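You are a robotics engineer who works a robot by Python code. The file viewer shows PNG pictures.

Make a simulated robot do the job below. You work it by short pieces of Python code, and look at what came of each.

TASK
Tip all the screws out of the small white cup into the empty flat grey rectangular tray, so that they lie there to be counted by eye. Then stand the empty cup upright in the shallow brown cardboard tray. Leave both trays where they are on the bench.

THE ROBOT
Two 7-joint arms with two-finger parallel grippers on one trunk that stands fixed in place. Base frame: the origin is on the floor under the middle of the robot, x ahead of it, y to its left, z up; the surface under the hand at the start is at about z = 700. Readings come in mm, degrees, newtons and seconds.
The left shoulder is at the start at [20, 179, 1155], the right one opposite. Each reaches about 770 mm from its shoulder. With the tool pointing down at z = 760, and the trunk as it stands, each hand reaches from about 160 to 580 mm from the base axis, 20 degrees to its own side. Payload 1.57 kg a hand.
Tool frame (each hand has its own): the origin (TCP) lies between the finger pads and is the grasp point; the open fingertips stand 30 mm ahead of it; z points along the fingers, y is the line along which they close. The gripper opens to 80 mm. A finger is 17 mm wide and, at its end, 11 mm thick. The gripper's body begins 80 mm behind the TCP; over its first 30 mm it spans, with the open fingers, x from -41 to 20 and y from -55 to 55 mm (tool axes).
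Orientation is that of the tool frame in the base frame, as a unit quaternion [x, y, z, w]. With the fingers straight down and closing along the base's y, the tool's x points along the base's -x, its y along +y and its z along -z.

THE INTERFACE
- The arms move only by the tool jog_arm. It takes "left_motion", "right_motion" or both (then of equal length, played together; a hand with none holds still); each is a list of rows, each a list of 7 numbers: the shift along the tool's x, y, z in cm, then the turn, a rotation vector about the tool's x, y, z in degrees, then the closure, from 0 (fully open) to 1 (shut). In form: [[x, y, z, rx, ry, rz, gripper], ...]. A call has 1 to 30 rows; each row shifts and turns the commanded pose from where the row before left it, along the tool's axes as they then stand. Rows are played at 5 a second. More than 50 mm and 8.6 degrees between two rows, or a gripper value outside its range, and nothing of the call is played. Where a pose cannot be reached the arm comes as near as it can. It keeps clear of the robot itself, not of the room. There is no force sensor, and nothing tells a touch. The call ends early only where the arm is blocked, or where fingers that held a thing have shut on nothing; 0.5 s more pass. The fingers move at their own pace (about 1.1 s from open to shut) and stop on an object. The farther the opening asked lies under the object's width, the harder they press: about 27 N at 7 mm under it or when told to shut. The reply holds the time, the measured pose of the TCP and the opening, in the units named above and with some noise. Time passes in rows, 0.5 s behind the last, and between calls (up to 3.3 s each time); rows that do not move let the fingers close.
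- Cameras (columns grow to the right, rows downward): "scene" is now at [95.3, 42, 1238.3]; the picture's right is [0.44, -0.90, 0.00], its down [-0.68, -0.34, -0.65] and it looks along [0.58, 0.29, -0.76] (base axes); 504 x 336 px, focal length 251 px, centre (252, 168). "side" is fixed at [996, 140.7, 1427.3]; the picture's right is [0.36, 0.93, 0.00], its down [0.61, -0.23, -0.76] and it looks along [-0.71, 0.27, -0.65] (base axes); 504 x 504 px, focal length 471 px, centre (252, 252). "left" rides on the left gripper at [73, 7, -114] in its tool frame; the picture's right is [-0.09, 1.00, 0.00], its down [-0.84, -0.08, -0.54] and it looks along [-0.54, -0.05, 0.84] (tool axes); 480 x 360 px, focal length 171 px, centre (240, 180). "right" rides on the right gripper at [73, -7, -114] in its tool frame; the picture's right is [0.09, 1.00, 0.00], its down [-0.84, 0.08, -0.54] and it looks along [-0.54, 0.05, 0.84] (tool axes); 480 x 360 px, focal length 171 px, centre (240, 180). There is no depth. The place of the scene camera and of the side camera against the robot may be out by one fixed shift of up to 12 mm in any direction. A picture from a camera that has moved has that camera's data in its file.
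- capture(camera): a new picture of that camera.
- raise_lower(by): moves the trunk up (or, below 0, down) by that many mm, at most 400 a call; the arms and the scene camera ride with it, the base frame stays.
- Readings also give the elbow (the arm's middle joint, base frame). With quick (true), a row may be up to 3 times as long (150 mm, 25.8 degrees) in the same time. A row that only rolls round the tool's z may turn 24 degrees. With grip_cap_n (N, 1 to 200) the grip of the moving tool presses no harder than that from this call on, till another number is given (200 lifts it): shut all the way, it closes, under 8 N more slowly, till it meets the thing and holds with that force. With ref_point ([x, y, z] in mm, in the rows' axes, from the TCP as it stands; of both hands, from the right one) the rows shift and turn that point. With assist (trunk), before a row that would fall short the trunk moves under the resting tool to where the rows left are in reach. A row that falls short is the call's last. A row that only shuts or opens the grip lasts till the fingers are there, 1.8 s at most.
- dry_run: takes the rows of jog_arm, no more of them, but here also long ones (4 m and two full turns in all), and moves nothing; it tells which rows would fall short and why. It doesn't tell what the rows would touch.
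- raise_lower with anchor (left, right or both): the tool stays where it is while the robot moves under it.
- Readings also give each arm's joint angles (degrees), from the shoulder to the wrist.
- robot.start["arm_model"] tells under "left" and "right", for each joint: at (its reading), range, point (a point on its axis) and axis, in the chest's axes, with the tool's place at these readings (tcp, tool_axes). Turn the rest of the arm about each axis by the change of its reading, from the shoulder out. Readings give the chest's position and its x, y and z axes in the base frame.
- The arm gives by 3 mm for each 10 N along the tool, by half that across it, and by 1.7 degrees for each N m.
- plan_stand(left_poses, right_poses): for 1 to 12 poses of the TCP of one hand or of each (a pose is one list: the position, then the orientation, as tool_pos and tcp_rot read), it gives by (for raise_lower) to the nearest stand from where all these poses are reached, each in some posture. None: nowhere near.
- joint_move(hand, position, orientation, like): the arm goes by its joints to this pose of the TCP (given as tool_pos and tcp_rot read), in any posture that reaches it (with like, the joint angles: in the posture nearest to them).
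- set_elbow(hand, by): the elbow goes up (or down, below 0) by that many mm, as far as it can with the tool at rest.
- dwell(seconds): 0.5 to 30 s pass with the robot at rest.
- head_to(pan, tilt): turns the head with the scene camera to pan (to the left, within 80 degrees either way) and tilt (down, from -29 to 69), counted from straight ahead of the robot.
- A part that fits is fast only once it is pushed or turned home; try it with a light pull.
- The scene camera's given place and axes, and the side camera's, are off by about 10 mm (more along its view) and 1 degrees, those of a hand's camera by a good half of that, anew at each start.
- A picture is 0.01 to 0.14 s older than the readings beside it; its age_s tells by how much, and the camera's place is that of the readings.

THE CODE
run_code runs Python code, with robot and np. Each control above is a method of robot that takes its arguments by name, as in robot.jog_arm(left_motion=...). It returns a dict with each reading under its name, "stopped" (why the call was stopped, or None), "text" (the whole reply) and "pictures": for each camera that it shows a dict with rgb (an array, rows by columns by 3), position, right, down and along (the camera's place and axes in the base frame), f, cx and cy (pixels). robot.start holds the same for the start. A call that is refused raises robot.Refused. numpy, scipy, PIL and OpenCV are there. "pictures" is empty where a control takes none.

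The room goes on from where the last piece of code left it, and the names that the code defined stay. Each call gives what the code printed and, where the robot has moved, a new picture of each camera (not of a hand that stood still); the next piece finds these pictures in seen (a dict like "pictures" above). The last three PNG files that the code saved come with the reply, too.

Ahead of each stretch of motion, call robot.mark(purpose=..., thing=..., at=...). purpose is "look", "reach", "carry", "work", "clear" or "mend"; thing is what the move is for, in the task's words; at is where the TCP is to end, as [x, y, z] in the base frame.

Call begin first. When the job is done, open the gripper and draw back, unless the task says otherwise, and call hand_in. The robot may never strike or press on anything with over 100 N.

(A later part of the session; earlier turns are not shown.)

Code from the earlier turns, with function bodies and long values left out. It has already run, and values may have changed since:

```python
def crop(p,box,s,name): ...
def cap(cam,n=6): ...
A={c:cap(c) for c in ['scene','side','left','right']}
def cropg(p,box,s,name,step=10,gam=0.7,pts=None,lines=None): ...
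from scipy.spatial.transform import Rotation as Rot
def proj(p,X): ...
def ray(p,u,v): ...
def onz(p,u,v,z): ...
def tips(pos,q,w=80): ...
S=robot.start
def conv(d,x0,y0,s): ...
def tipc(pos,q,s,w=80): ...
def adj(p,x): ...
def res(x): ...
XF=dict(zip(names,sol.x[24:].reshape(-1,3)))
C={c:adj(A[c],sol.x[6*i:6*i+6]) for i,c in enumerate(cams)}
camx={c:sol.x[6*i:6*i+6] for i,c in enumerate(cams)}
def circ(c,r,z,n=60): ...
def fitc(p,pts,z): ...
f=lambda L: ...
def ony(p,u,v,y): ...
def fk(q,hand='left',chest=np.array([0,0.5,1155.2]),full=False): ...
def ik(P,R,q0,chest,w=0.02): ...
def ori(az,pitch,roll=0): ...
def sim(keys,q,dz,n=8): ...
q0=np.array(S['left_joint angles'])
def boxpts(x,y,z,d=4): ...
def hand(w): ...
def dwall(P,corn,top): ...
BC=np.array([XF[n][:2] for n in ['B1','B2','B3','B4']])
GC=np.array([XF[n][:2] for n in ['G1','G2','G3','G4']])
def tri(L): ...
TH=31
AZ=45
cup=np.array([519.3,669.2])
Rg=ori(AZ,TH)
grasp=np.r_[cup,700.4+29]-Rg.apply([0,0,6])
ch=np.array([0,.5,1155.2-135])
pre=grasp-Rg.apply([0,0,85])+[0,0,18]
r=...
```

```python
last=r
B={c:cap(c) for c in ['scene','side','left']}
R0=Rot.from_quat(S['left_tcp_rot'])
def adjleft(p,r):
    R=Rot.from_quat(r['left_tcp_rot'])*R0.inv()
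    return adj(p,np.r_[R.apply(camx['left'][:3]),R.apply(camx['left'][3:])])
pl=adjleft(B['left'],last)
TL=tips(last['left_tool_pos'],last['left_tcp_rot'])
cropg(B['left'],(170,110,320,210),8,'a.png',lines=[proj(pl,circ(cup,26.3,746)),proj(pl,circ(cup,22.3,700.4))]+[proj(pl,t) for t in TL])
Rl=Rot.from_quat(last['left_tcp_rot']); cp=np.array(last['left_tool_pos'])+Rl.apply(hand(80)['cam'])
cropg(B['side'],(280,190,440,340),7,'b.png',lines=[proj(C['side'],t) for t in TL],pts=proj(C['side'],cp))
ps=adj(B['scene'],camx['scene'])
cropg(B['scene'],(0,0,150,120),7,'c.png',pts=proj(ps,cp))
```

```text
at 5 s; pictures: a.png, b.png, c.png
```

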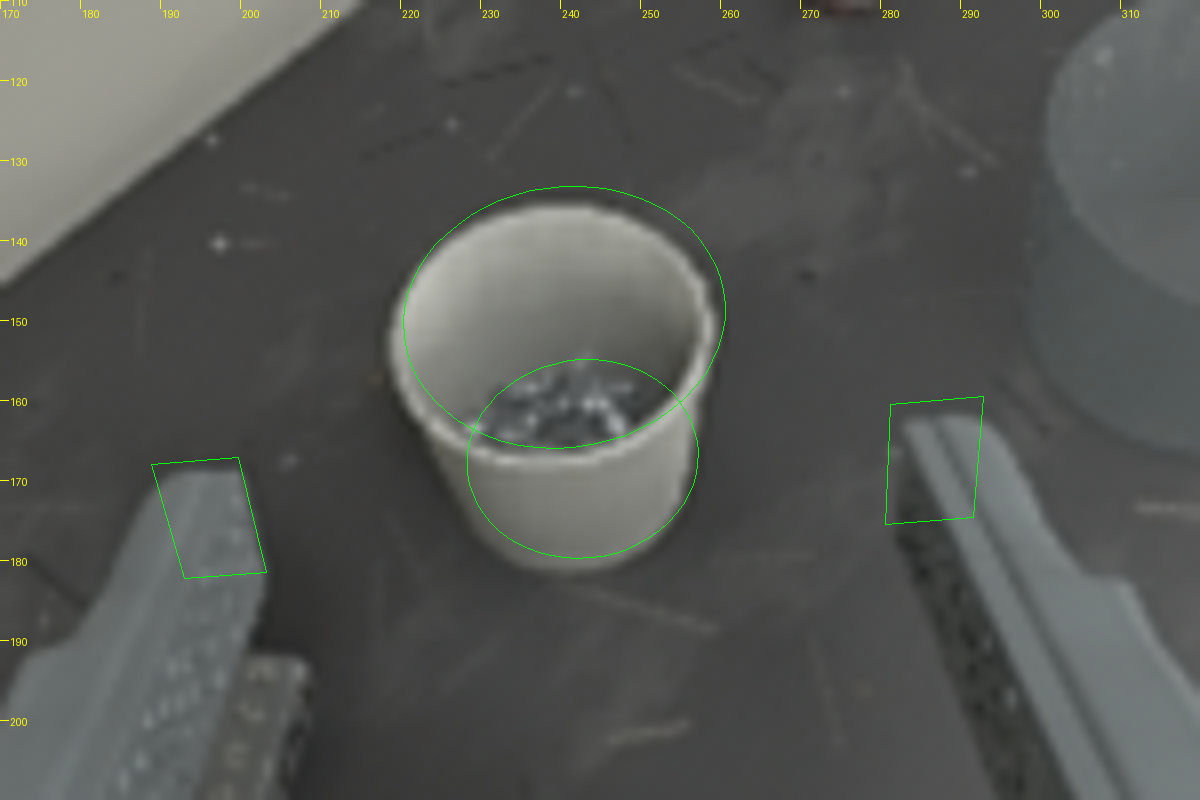

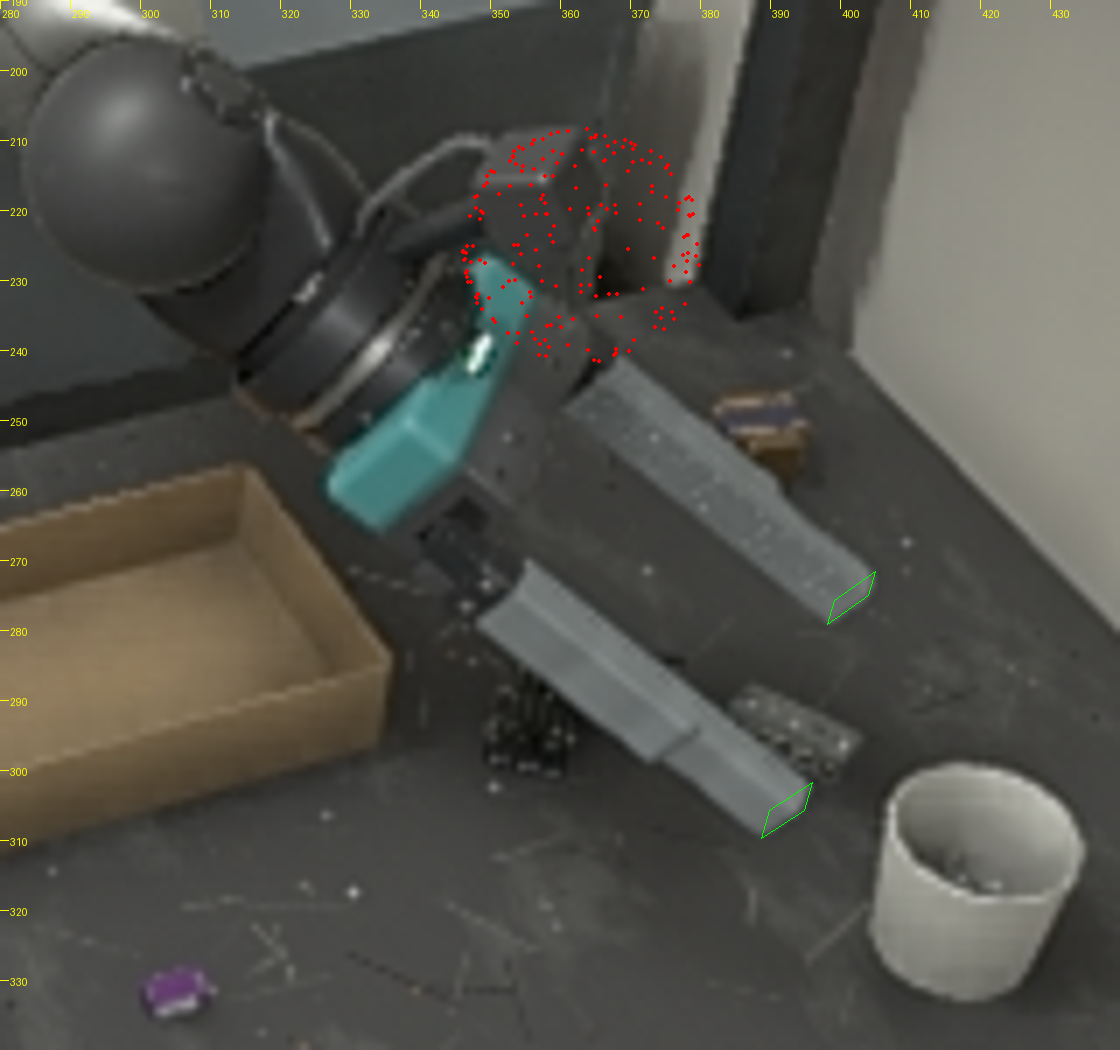

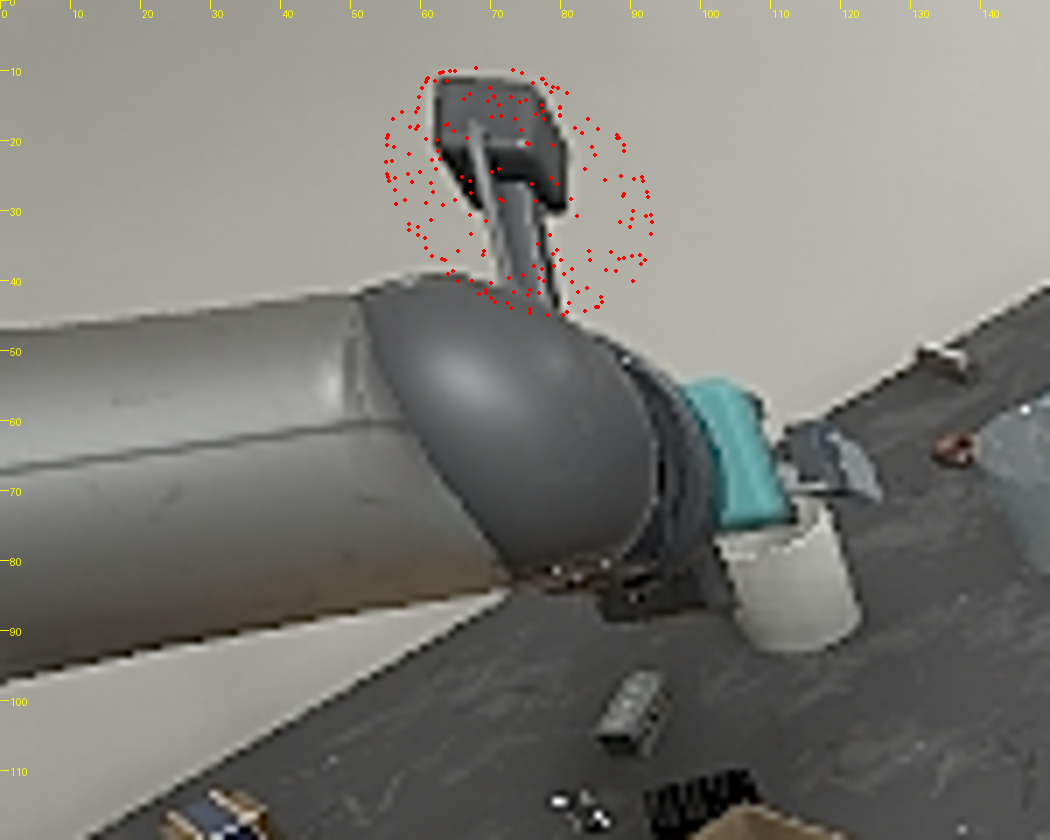

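```python
def rows_for(P,R,poses,g):
    rows=[]
    for i,(p,r) in enumerate(poses):
        d=R.inv().apply(np.asarray(p)-P)/10; rv=np.degrees((R.inv()*r).as_rotvec())
        rows.append([*map(float,d),*map(float,rv),float(g[i] if hasattr(g,'__len__') else g)]); P,R=np.asarray(p),r
    return rows
def cur(): return np.array(last['left_tool_pos']),Rot.from_quat(last['left_tcp_rot'])
def show(r):
    print({k:r[k] for k in ['stopped','clock','left_tool_pos','left_tcp_rot','left_gripper_width','left_joint angles','left_elbow','chest position']})
def ease(n):
    t=np.linspace(0,1,n+1)[1:]; return t*t*(3-2*t)
cup=np.array([518.4,669.7])
grasp=np.r_[cup,700.4+29]-Rg.apply([0,0,6])
P,R=cur()
ctrl=grasp-Rg.apply([0,0,45])
poses=[((1-s)**2*P+2*s*(1-s)*ctrl+s*s*grasp,Rg) for s in ease(7)]
rows=rows_for(P,R,poses,0)
d=robot.dry_run(left_motion=rows); print(d['text'])
robot.mark(purpose='reach',thing='small white cup',at=grasp.round(1).tolist())
last=robot.jog_arm(left_motion=rows); show(last); print(grasp)
```

```text
every row is in reach
{'stopped': None, 'clock': 7.1, 'left_tool_pos': [513.9, 666.0, 733.8], 'left_tcp_rot': [0.806, 0.334, 0.453, -0.184], 'left_gripper_width': 80.2, 'left_joint angles': [52.1, 60.2, -62.4, 41.9, 30.5, -25.2, -117.9], 'left_elbow': [160.8, 417.7, 926.7], 'chest position': [-0.1, 0.1, 1018.8]}
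[514.76334713 666.06334713 732.49022845]
at 7 s; pictures: scene, left, side
```

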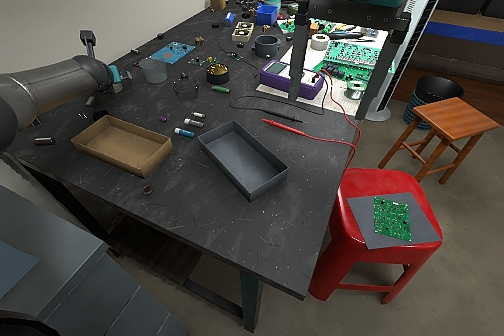

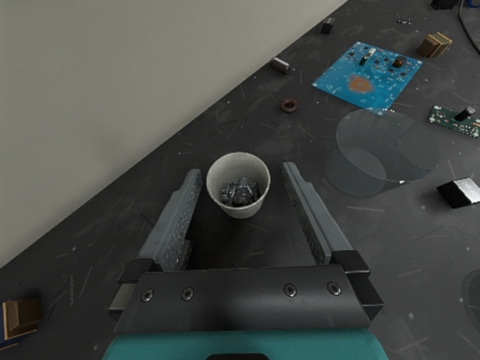

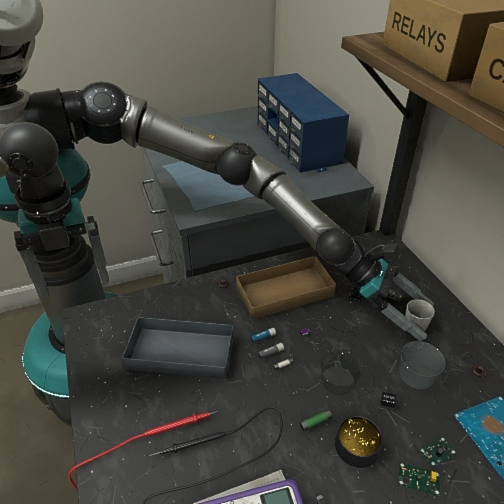

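```python
B={c:cap(c) for c in ['side','left']}
pl=adjleft(B['left'],last)
TL=tips(last['left_tool_pos'],last['left_tcp_rot'])
P,R=cur()
cropg(B['left'],(170,135,320,235),8,'a.png',lines=[proj(pl,circ(cup,26.3,746)),proj(pl,P+R.apply([[0,-40,6],[0,40,6]]))]+[proj(pl,t) for t in TL],pts=proj(pl,P+R.apply([[0,0,6]])))
cropg(B['side'],(340,250,460,370),8,'b.png',lines=[proj(C['side'],t) for t in TL])
```

```text
at 7 s; pictures: a.png, b.png
```

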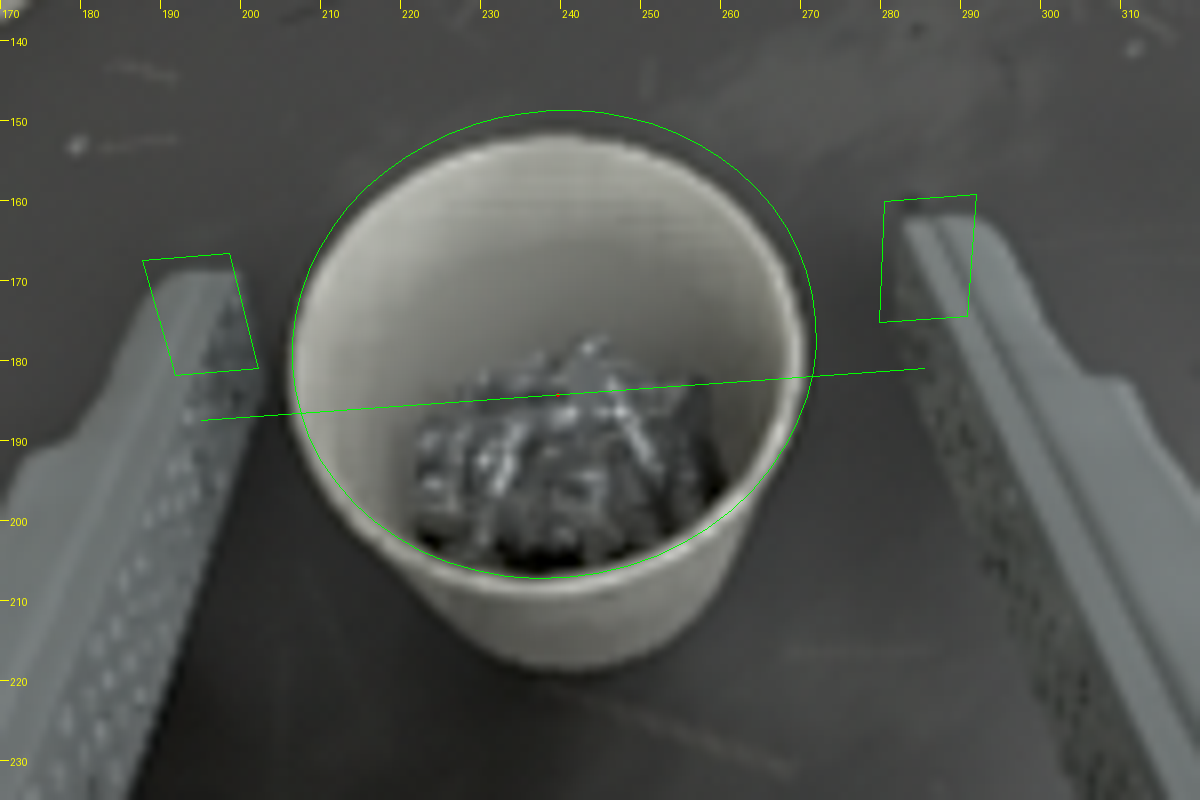

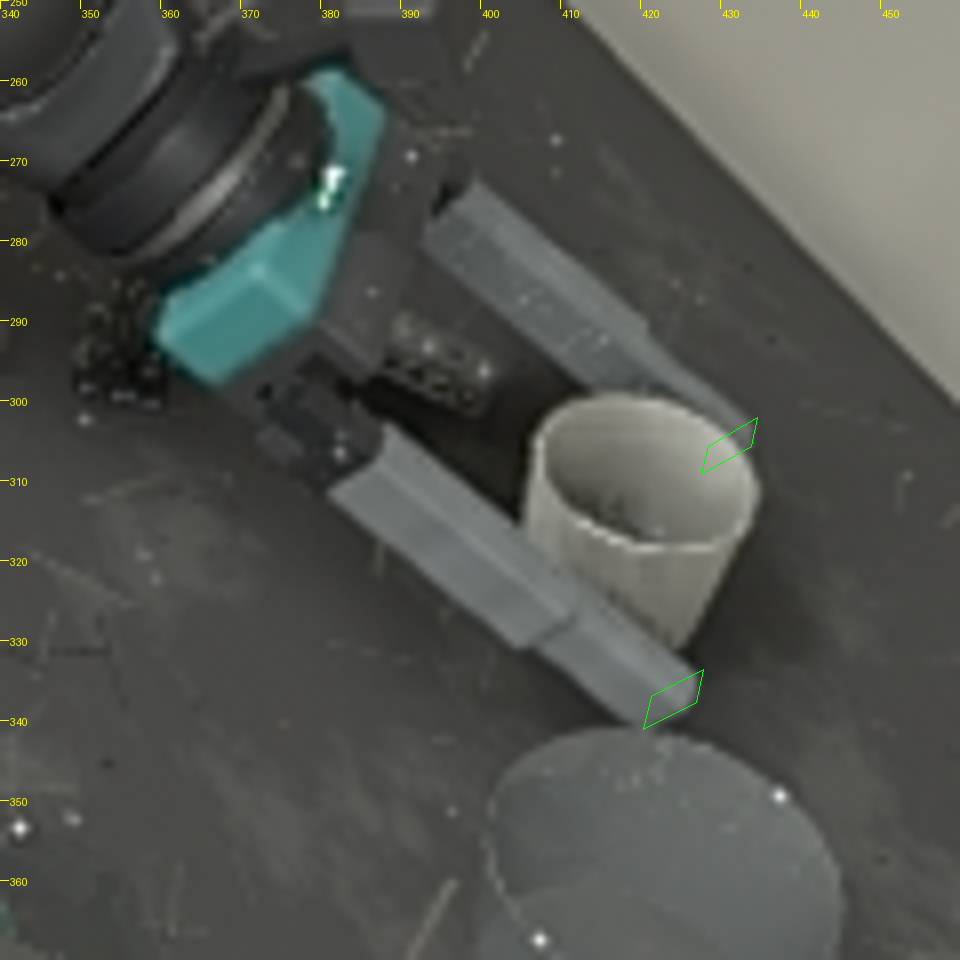

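```python
last=robot.jog_arm(left_motion=[[0,0,0,0,0,0,1]],grip_cap_n=15); show(last)
B={c:cap(c) for c in ['side','left']}
cropg(B['left'],(170,135,320,235),8,'a.png')
cropg(B['side'],(340,250,460,370),8,'b.png')
```

```text
{'stopped': None, 'clock': 8.8, 'left_tool_pos': [513.7, 666.2, 733.6], 'left_tcp_rot': [0.806, 0.334, 0.452, -0.185], 'left_gripper_width': 49.8, 'left_joint angles': [52.1, 60.1, -62.4, 41.9, 30.4, -25.2, -117.9], 'left_elbow': [160.8, 417.7, 926.7], 'chest position': [-0.1, 0.1, 1018.8]}
at 9 s; pictures: scene, left, side, a.png, b.png
```

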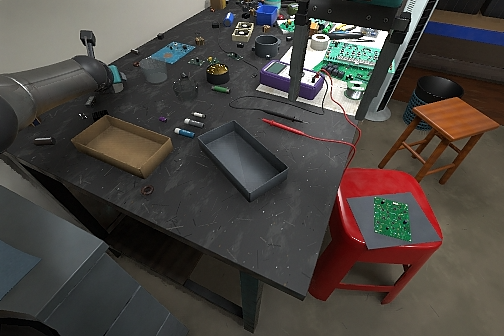

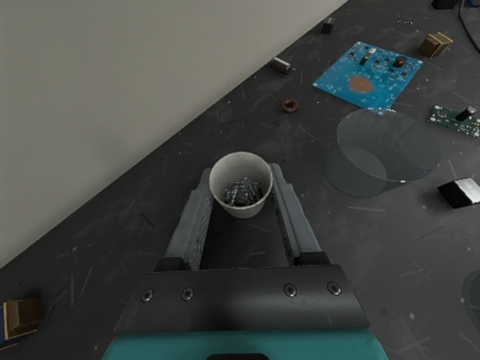

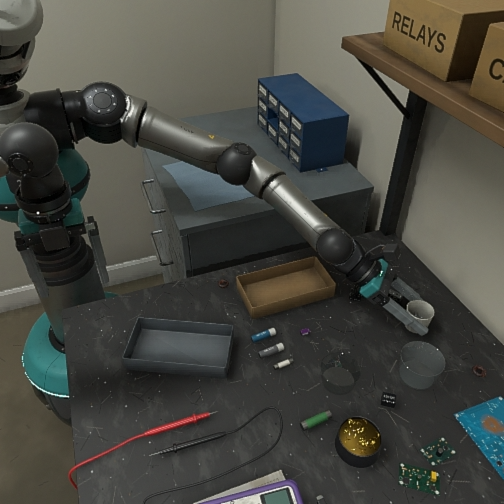

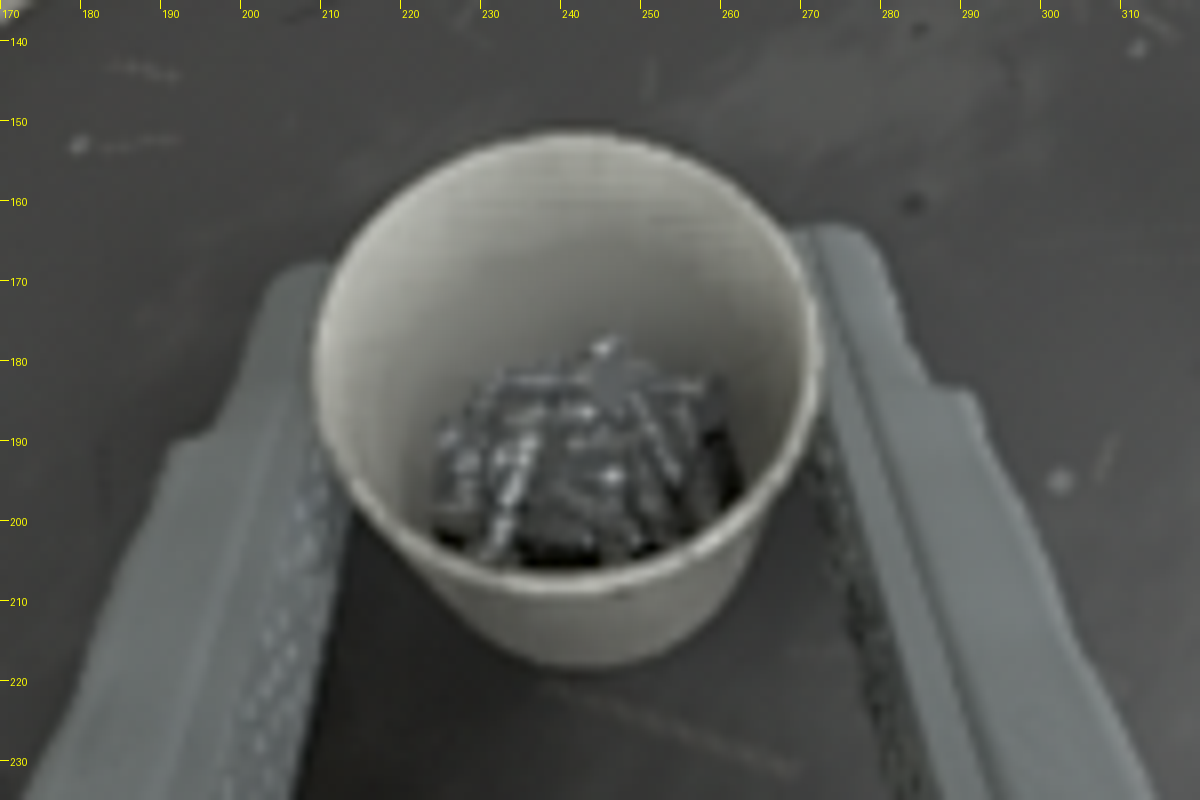

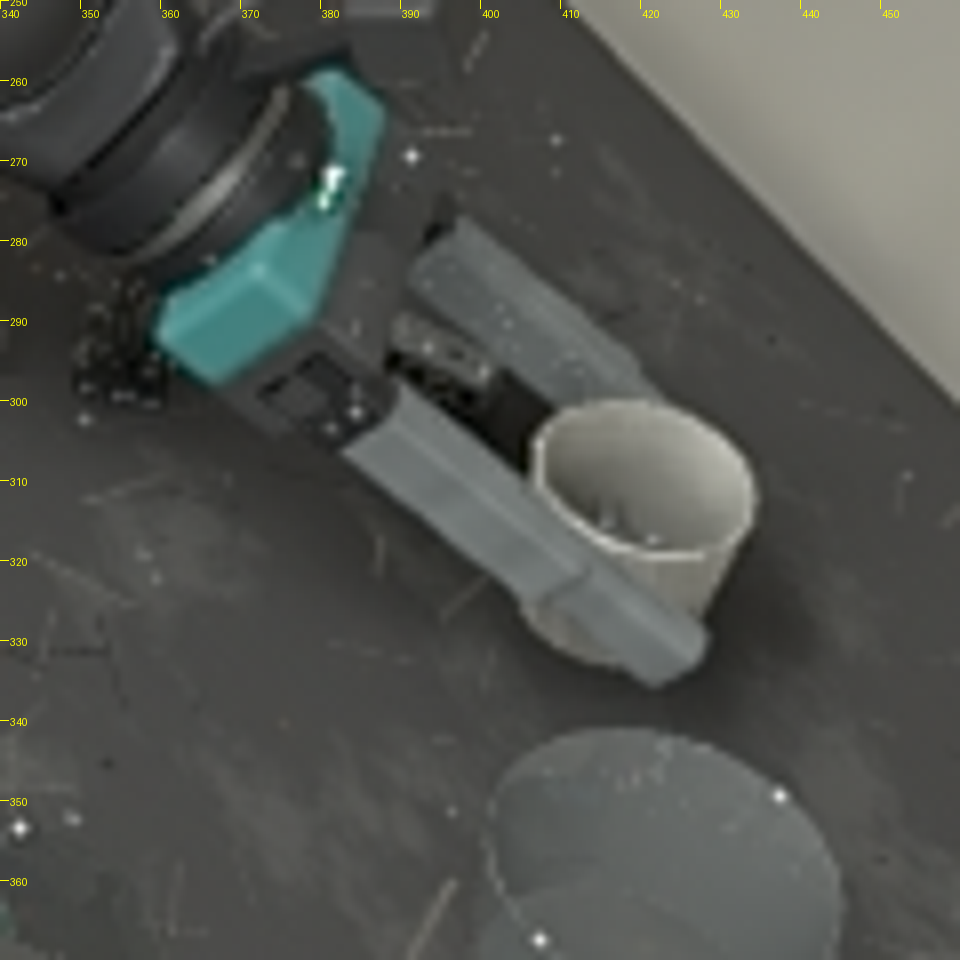

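```python
Pg,Rgm=cur(); Bg=B
zt=Rgm.apply([0,0,1]); THm=np.degrees(np.arcsin(-zt[2])); print(THm,np.degrees(np.arctan2(zt[1],zt[0])),Rgm.apply([0,1,0]))
ax_t=np.array([np.cos(np.radians(THm)),0,-np.sin(np.radians(THm))]); f_t=np.array([np.sin(np.radians(THm)),0,np.cos(np.radians(THm))]); y_t=np.array([0,1.,0])
base_t=4.0*f_t+(700.4-Pg[2])*ax_t; rim_t=base_t+45.8*ax_t
t=np.linspace(0,2*np.pi,48)
def ring_t(h): return base_t+h*ax_t+(22.3+4*h/45.8)*(np.outer(np.cos(t),f_t)+np.outer(np.sin(t),y_t))
H=hand(50); H['cup']=np.vstack([ring_t(h) for h in np.linspace(0,45.8,10)])
def clear(P,R):
    o={}
    for k,v in H.items():
        W=P+R.apply(v); o[k]=round(min(dwall(W,GC,733.5),dwall(W,BC,735.5),W[:,2].min()-703))
    return o
def lip(R):
    a=R.apply(ax_t); d=np.array([0,0,-1.])+a[2]*a; n=np.linalg.norm(d)
    return R.apply(rim_t)+25.5*d/max(n,1e-6), np.degrees(np.arccos(a[2])), np.degrees(np.arctan2(a[1],a[0]))
Gc=GC.mean(0); Gu=(GC[1]-GC[0])/np.linalg.norm(GC[1]-GC[0]); Gv=np.array([Gu[1],-Gu[0]])
PSI=-35
# roll,pitch,u,v,z of TCP
K=np.array([[0,31.5,0,5,800],[-14,31.5,0,5,798],[-34,31.5,0,5,794],[-55,31.5,1,5,789],[-76,31.5,2,5,783],[-96,31.5,4,5,777],[-112,31.5,6,5,773]]+
 [[-112-63*s,31.5-20.5*s**1.6,6-36*s,5+3*s,773-22*s+30*s**3] for s in np.linspace(0,1,19)[1:]])
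def kp(k): return np.r_[Gc+k[2]*Gu+k[3]*Gv,k[4]],ori(PSI,k[1],k[0])
for k in K:
    P,R=kp(k); l,ti,di=lip(R); l=l+P
    print(k.round(),'lip',round((l[:2]-Gc)@Gu),round((l[:2]-Gc)@Gv),round(l[2]),'tilt',round(ti),round(di),clear(P,R))
```

```text
31.52085381931717 44.767623436209774 [ 0.70584493 -0.70835663  0.00371704]
[  0.  32.   0.   5. 800.] lip 3 -16 813 tilt 0 145 {'fing': 47, 'body': 80, 'wrist': 125, 'cam': 159, 'cup': 38}
[-14.  32.   0.   5. 798.] lip 27 11 805 tilt 12 59 {'fing': 41, 'body': 77, 'wrist': 123, 'cam': 157, 'cup': 36}
[-34.  32.   0.   5. 794.] lip 29 8 792 tilt 29 64 {'fing': 36, 'body': 70, 'wrist': 120, 'cam': 145, 'cup': 33}
[-55.  32.   1.   5. 789.] lip 29 5 778 tilt 46 70 {'fing': 33, 'body': 64, 'wrist': 115, 'cam': 126, 'cup': 30}
[-76.  32.   2.   5. 783.] lip 26 3 765 tilt 63 77 {'fing': 31, 'body': 60, 'wrist': 110, 'cam': 102, 'cup': 27}
[-96.  32.   4.   5. 777.] lip 22 2 753 tilt 79 85 {'fing': 25, 'body': 55, 'wrist': 104, 'cam': 78, 'cup': 25}
[-112.   32.    6.    5.  773.] lip 19 1 745 tilt 90 93 {'fing': 21, 'body': 54, 'wrist': 100, 'cam': 56, 'cup': 23}
[-116.   31.    4.    5.  772.] lip 15 2 743 tilt 92 95 {'fing': 21, 'body': 54, 'wrist': 99, 'cam': 52, 'cup': 23}
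[-119.   31.    2.    5.  771.] lip 12 2 741 tilt 95 97 {'fing': 20, 'body': 53, 'wrist': 98, 'cam': 48, 'cup': 22}
[-122.   30.    0.    6.  769.] lip 9 3 740 tilt 98 99 {'fing': 19, 'body': 52, 'wrist': 98, 'cam': 44, 'cup': 22}
[-126.   30.   -2.    6.  768.] lip 6 3 738 tilt 100 101 {'fing': 19, 'body': 51, 'wrist': 97, 'cam': 40, 'cup': 21}
[-130.   29.   -4.    6.  768.] lip 2 4 737 tilt 103 103 {'fing': 19, 'body': 50, 'wrist': 95, 'cam': 37, 'cup': 21}
[-133.   28.   -6.    6.  767.] lip -1 5 736 tilt 106 105 {'fing': 20, 'body': 49, 'wrist': 94, 'cam': 35, 'cup': 21}
[-136.   27.   -8.    6.  766.] lip -4 6 735 tilt 108 107 {'fing': 20, 'body': 48, 'wrist': 91, 'cam': 33, 'cup': 22}
[-140.   26.  -10.    6.  766.] lip -7 7 735 tilt 111 109 {'fing': 21, 'body': 47, 'wrist': 88, 'cam': 34, 'cup': 22}
[-144.   25.  -12.    6.  766.] lip -10 8 734 tilt 114 111 {'fing': 21, 'body': 46, 'wrist': 85, 'cam': 31, 'cup': 22}
[-147.   23.  -14.    7.  766.] lip -13 9 735 tilt 117 114 {'fing': 22, 'body': 46, 'wrist': 82, 'cam': 26, 'cup': 23}
[-150.   22.  -16.    7.  766.] lip -16 11 735 tilt 119 116 {'fing': 24, 'body': 45, 'wrist': 79, 'cam': 21, 'cup': 23}
[-154.   21.  -18.    7.  767.] lip -19 12 736 tilt 122 119 {'fing': 24, 'body': 45, 'wrist': 77, 'cam': 17, 'cup': 24}
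[-158.   19.  -20.    7.  768.] lip -22 13 737 tilt 125 122 {'fing': 24, 'body': 45, 'wrist': 74, 'cam': 12, 'cup': 25}
[-161.   18.  -22.    7.  770.] lip -24 15 739 tilt 127 125 {'fing': 24, 'body': 45, 'wrist': 72, 'cam': 8, 'cup': 26}
[-164.   16.  -24.    8.  772.] lip -27 16 742 tilt 130 128 {'fing': 25, 'body': 46, 'wrist': 70, 'cam': 5, 'cup': 27}
[-168.   15.  -26.    8.  775.] lip -29 18 744 tilt 133 131 {'fing': 27, 'body': 47, 'wrist': 68, 'cam': 3, 'cup': 29}
[-172.   13.  -28.    8.  777.] lip -31 19 748 tilt 135 135 {'fing': 31, 'body': 48, 'wrist': 67, 'cam': 1, 'cup': 30}
[-175.   11.  -30.    8.  781.] lip -33 21 752 tilt 137 139 {'fing': 35, 'body': 50, 'wrist': 66, 'cam': 0, 'cup': 32}
at 9 s; pictures: none, as the robot has not moved
```

```python
def bez(pts,s):
    pts=[np.array(p,float) for p in pts]
    while len(pts)>1: pts=[a*(1-s)+b*s for a,b in zip(pts[:-1],pts[1:])]
    return pts[0]
P,R=cur()
end,_=kp(K[0])
n=20; ss=ease(n)
dense=np.array([bez([P,P+[-5,-8,130],[455,480,830],end],s) for s in np.linspace(0,1,400)])
L=np.r_[0,np.cumsum(np.linalg.norm(np.diff(dense,axis=0),axis=1))]
poses=[]
for s in ss:
    p=np.array([np.interp(s*L[-1],L,dense[:,i]) for i in range(3)])
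    poses.append((p,ori(44.8+(PSI-44.8)*np.clip((s-0.08)/0.92,0,1),THm)))
rows=rows_for(P,R,poses,1)
for p,_ in poses: print(p.round(),end=' ')
print(np.linalg.norm(np.array(rows)[:,:3],axis=1).max(),np.linalg.norm(np.array(rows)[:,3:6],axis=1).max())
print(robot.dry_run(left_motion=rows))
print(robot.dry_run(left_motion=rows_for(P,R,poses[1::2]+[kp(k) for k in K[2::2]],1)))
```

```text
[514. 666. 737.] [513. 665. 748.] [511. 660. 764.] [508. 650. 784.] [502. 631. 802.] [495. 604. 815.] [487. 572. 823.] [479. 537. 827.] [471. 500. 827.] [463. 462. 826.] [456. 424. 823.] [449. 387. 820.] [444. 352. 816.] [439. 318. 813.] [434. 288. 809.] [431. 261. 806.] [428. 239. 803.] [426. 223. 802.] [425. 212. 800.] [424. 208. 800.] 3.8618184108248985 6.483750000000009
{'stopped': None, 'text': 'every row is in reach', 'every row is in reach': '', 'pictures': {}}
{'stopped': None, 'text': 'every row is in reach', 'every row is in reach': '', 'pictures': {}}
at 9 s; pictures: scene, side
```

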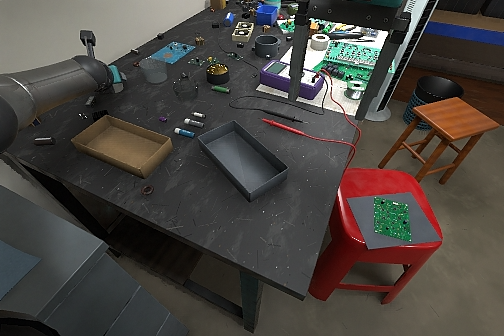

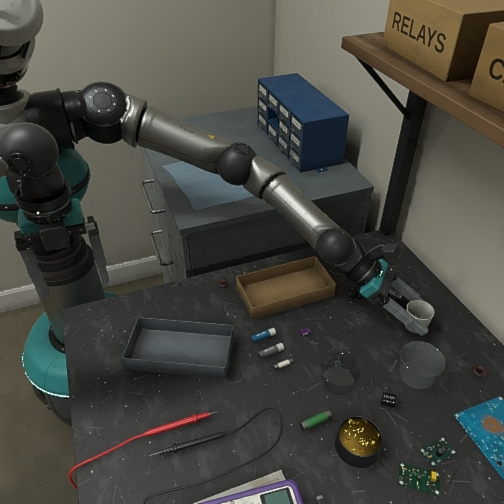

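```python
robot.mark(purpose='carry',thing='small white cup',at=end.round(1).tolist())
last=robot.jog_arm(left_motion=rows); show(last); print(end,ori(PSI,THm).as_quat())
B={c:cap(c) for c in ['side','left','right','scene']}
cropg(B['left'],(170,135,320,235),8,'a.png')
cropg(B['side'],(90,180,330,400),4,'b.png')
```

```text
{'stopped': None, 'clock': 13.1, 'left_tool_pos': [424.3, 206.4, 798.5], 'left_tcp_rot': [0.833, -0.261, 0.467, 0.142], 'left_gripper_width': 50.6, 'left_joint angles': [40.3, 82.7, -61.9, 125.4, 49.6, -19.5, -153.8], 'left_elbow': [70.2, 466.0, 980.5], 'chest position': [-0.1, 0.1, 1018.8]}
[424.2912898  208.36493553 800.        ] [ 0.83219902 -0.26239134  0.46585492  0.14688349]
at 13 s; pictures: scene, left, side, a.png, b.png
```

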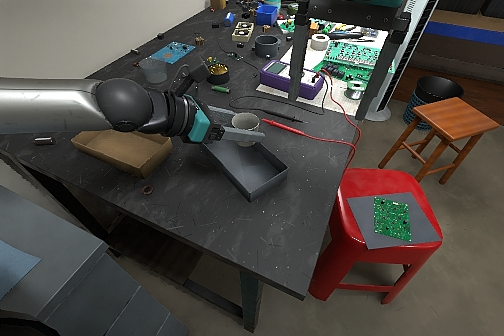

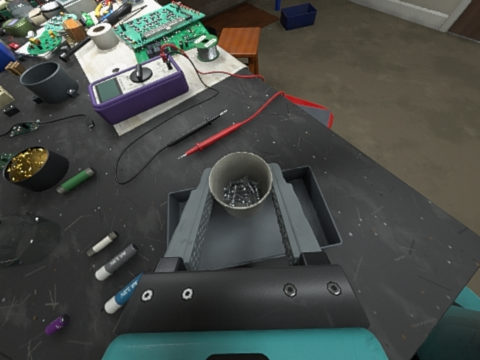

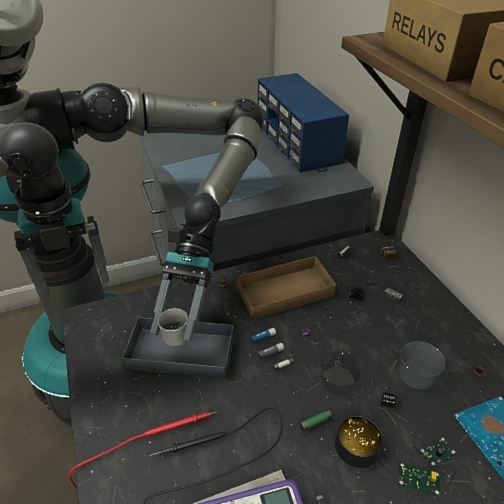

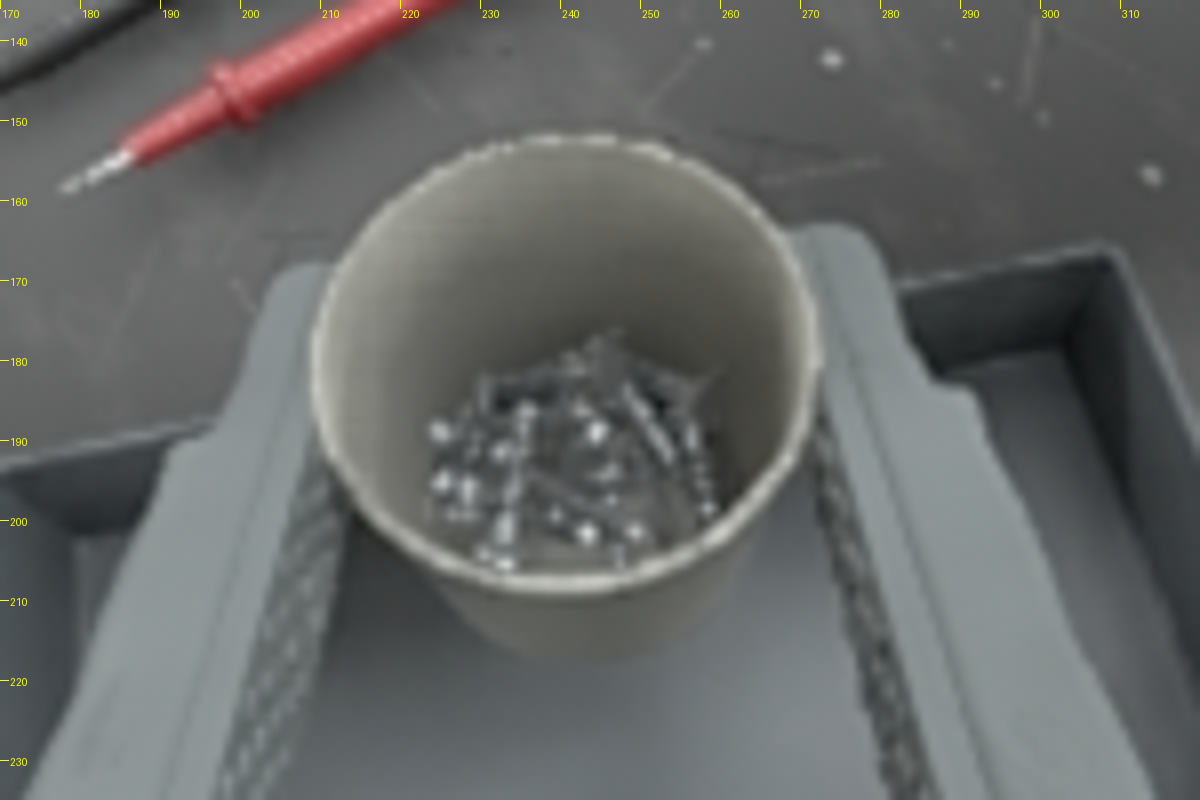

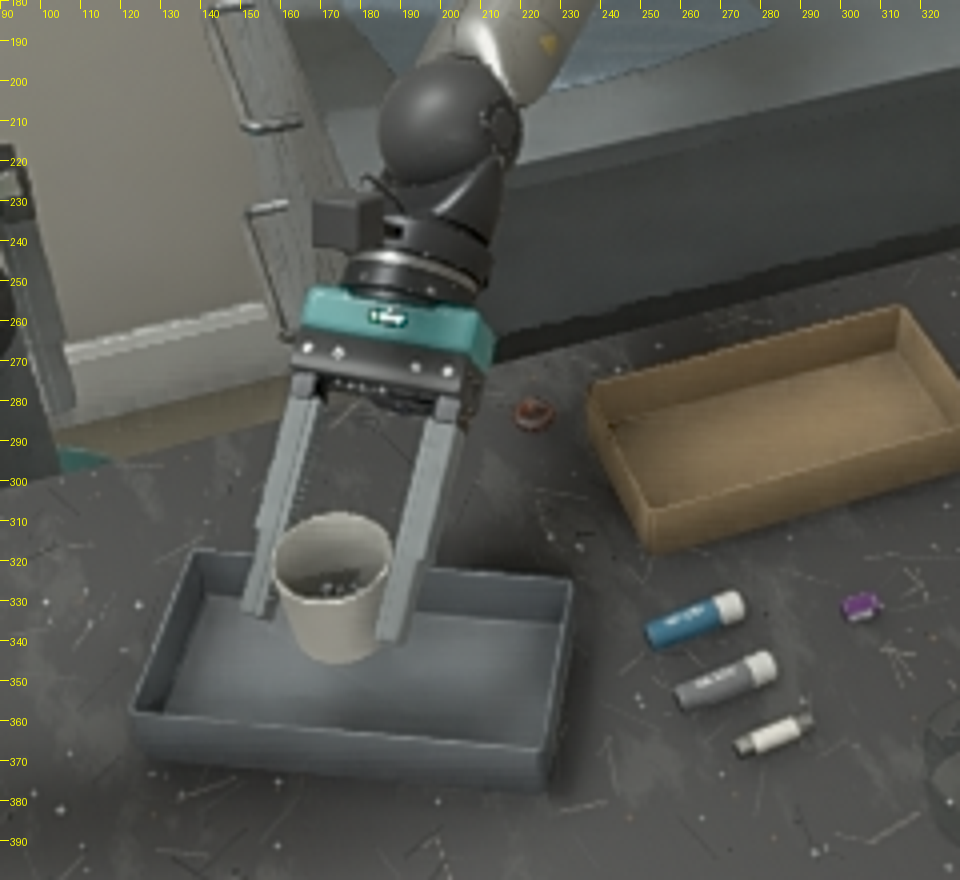

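```python
pl=adjleft(B['left'],last)
print(proj(pl,np.array([XF[n] for n in ['G1','G2','G3','G4']])).round(1))
P,R=cur()
rolls=np.r_[-4,np.linspace(-12.3,-104,12)]
K1=[[r,31.5,8*(-r/104),5+2*(-r/104),799-27*(-r/104)**1.3] for r in rolls]
poses=[kp(k) for k in K1]
print(min(min(clear(*p).values()) for p in poses))
rows=rows_for(P,R,poses,1)
print(robot.dry_run(left_motion=rows)['text'])
robot.mark(purpose='work',thing='tip the screws from the small white cup into the grey tray',at=poses[-1][0].round(1).tolist())
last=robot.jog_arm(left_motion=rows); show(last); print(poses[-1][0],poses[-1][1].as_quat())
B={c:cap(c) for c in ['side','left','right','scene']}
cropg(B['left'],(170,135,320,235),8,'a.png')
cropg(B['side'],(90,180,330,400),4,'b.png')
cropg(B['scene'],(150,90,310,210),6,'c.png')
```

```text
[[340.6 243.6]
 [165.4 279.5]
 [166.7 194. ]
 [307.6 165.4]]
20
every row is in reach
{'stopped': None, 'clock': 16.5, 'left_tool_pos': [431.2, 215.3, 773.6], 'left_tcp_rot': [0.719, 0.493, 0.167, 0.46], 'left_gripper_width': 50.5, 'left_joint angles': [31.3, 80.2, -55.9, 119.7, 57.1, -15.5, -60.9], 'left_elbow': [70.6, 461.2, 965.4], 'chest position': [-0.0, 0.1, 1018.8]}
[429.69621996 214.59283485 772.        ] [0.71904681 0.49418718 0.17111877 0.45767793]
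at 17 s; pictures: scene, left, side, a.png, b.png, c.png
```

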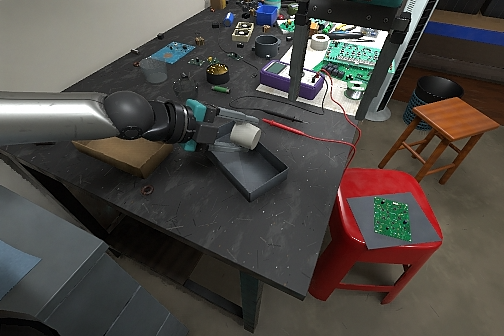

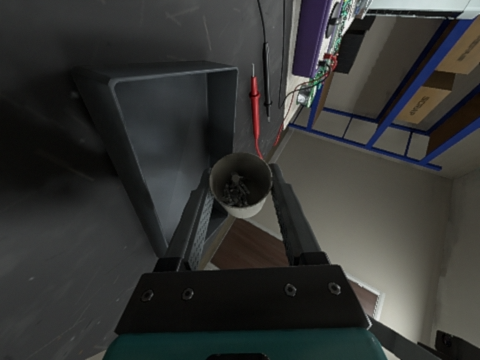

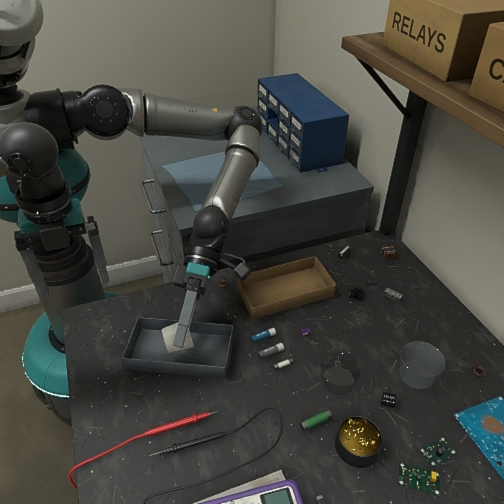

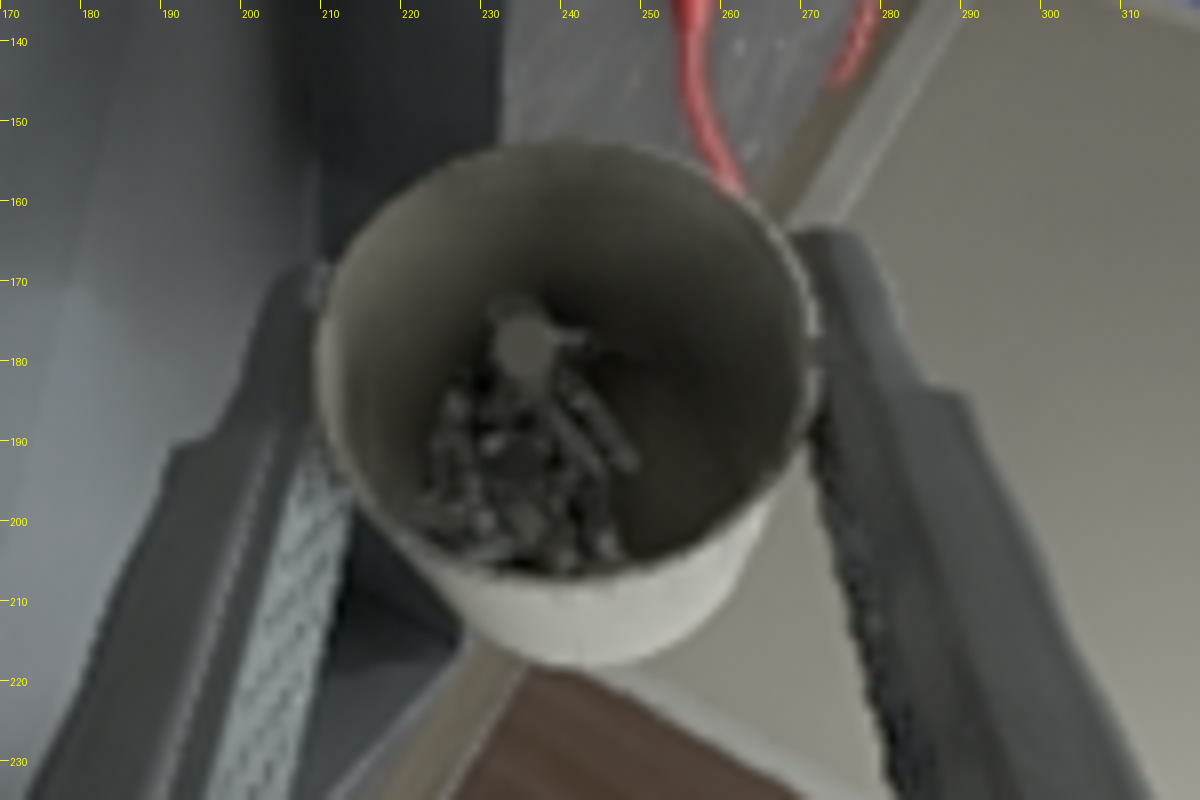

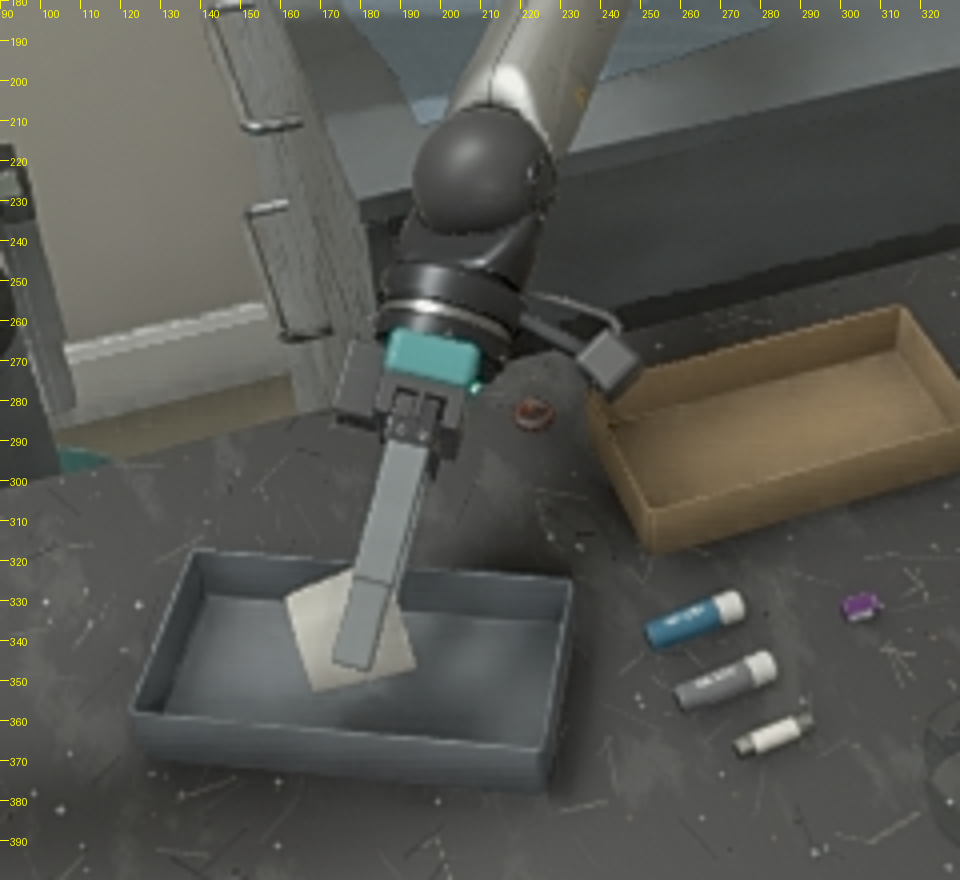

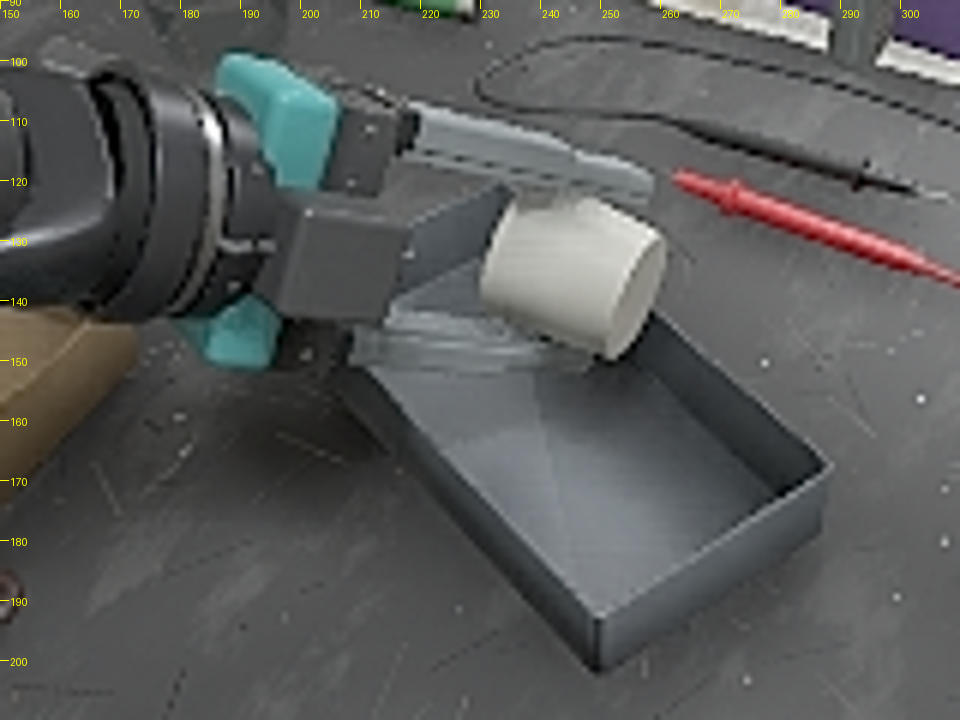

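```python
P,R=cur()
ss=np.linspace(0,1,21)[1:]
K2=[[-104-56*s,31.5-10.5*s**2,8-34*s,7,np.interp(s,[0,.3,.6,.8,1],[773,764,761,762,768])] for s in ss]
poses=[kp(k) for k in K2]
for k in K2[1::2]:
    p,r_=kp(k); l,ti,di=lip(r_); l=l+p
    print(np.round(k),'lip',round((l[:2]-Gc)@Gu),round((l[:2]-Gc)@Gv),round(l[2]),'tilt',round(ti),clear(p,r_))
mc=min(min(clear(*p).values()) for p in poses)
rows=rows_for(P,R,poses,1)
d=robot.dry_run(left_motion=rows)['text']; print(d,mc)
if mc>=11 and d.startswith('every'):
    robot.mark(purpose='work',thing='tip the screws from the small white cup into the grey tray',at=poses[-1][0].round(1).tolist())
    last=robot.jog_arm(left_motion=rows); show(last); print(poses[-1][0],poses[-1][1].as_quat())
    B={c:cap(c) for c in ['side','left','right','scene']}
    cropg(B['left'],(120,60,360,240),5,'a.png')
    cropg(B['side'],(90,220,290,400),5,'b.png')
    cropg(B['scene'],(150,90,310,210),6,'c.png')
```

```text
[-110.   31.    5.    7.  770.] lip 18 3 742 tilt 88 {'fing': 18, 'body': 51, 'wrist': 98, 'cam': 56, 'cup': 19}
[-115.   31.    1.    7.  767.] lip 13 4 738 tilt 92 {'fing': 16, 'body': 49, 'wrist': 97, 'cam': 49, 'cup': 18}
[-121.   31.   -2.    7.  764.] lip 7 4 735 tilt 96 {'fing': 14, 'body': 48, 'wrist': 96, 'cam': 42, 'cup': 16}
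[-126.   30.   -6.    7.  763.] lip 2 5 733 tilt 100 {'fing': 14, 'body': 47, 'wrist': 95, 'cam': 38, 'cup': 16}
[-132.   29.   -9.    7.  762.] lip -3 6 731 tilt 104 {'fing': 15, 'body': 46, 'wrist': 92, 'cam': 36, 'cup': 16}
[-138.   28.  -12.    7.  761.] lip -9 7 730 tilt 108 {'fing': 15, 'body': 45, 'wrist': 88, 'cam': 36, 'cup': 17}
[-143.   26.  -16.    7.  762.] lip -14 8 730 tilt 112 {'fing': 18, 'body': 45, 'wrist': 85, 'cam': 31, 'cup': 18}
[-149.   25.  -19.    7.  762.] lip -18 9 731 tilt 116 {'fing': 20, 'body': 45, 'wrist': 81, 'cam': 23, 'cup': 19}
[-154.   23.  -23.    7.  765.] lip -23 11 734 tilt 120 {'fing': 24, 'body': 46, 'wrist': 80, 'cam': 19, 'cup': 22}
[-160.   21.  -26.    7.  768.] lip -27 13 737 tilt 124 {'fing': 24, 'body': 47, 'wrist': 78, 'cam': 14, 'cup': 25}
every row is in reach 14
{'stopped': None, 'clock': 21.5, 'left_tool_pos': [414.7, 185.4, 765.3], 'left_tcp_rot': [0.382, 0.731, -0.072, 0.561], 'left_gripper_width': 49.9, 'left_joint angles': [-4.6, 68.7, -22.9, 123.3, 35.8, -12.4, 2.0], 'left_elbow': [35.7, 449.0, 899.8], 'chest position': [-0.1, 0.1, 1018.8]}
[414.30439864 184.27630741 768.        ] [ 0.38053912  0.73100886 -0.07393085  0.56156055]
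at 21 s; pictures: scene, left, side, a.png, b.png, c.png
```

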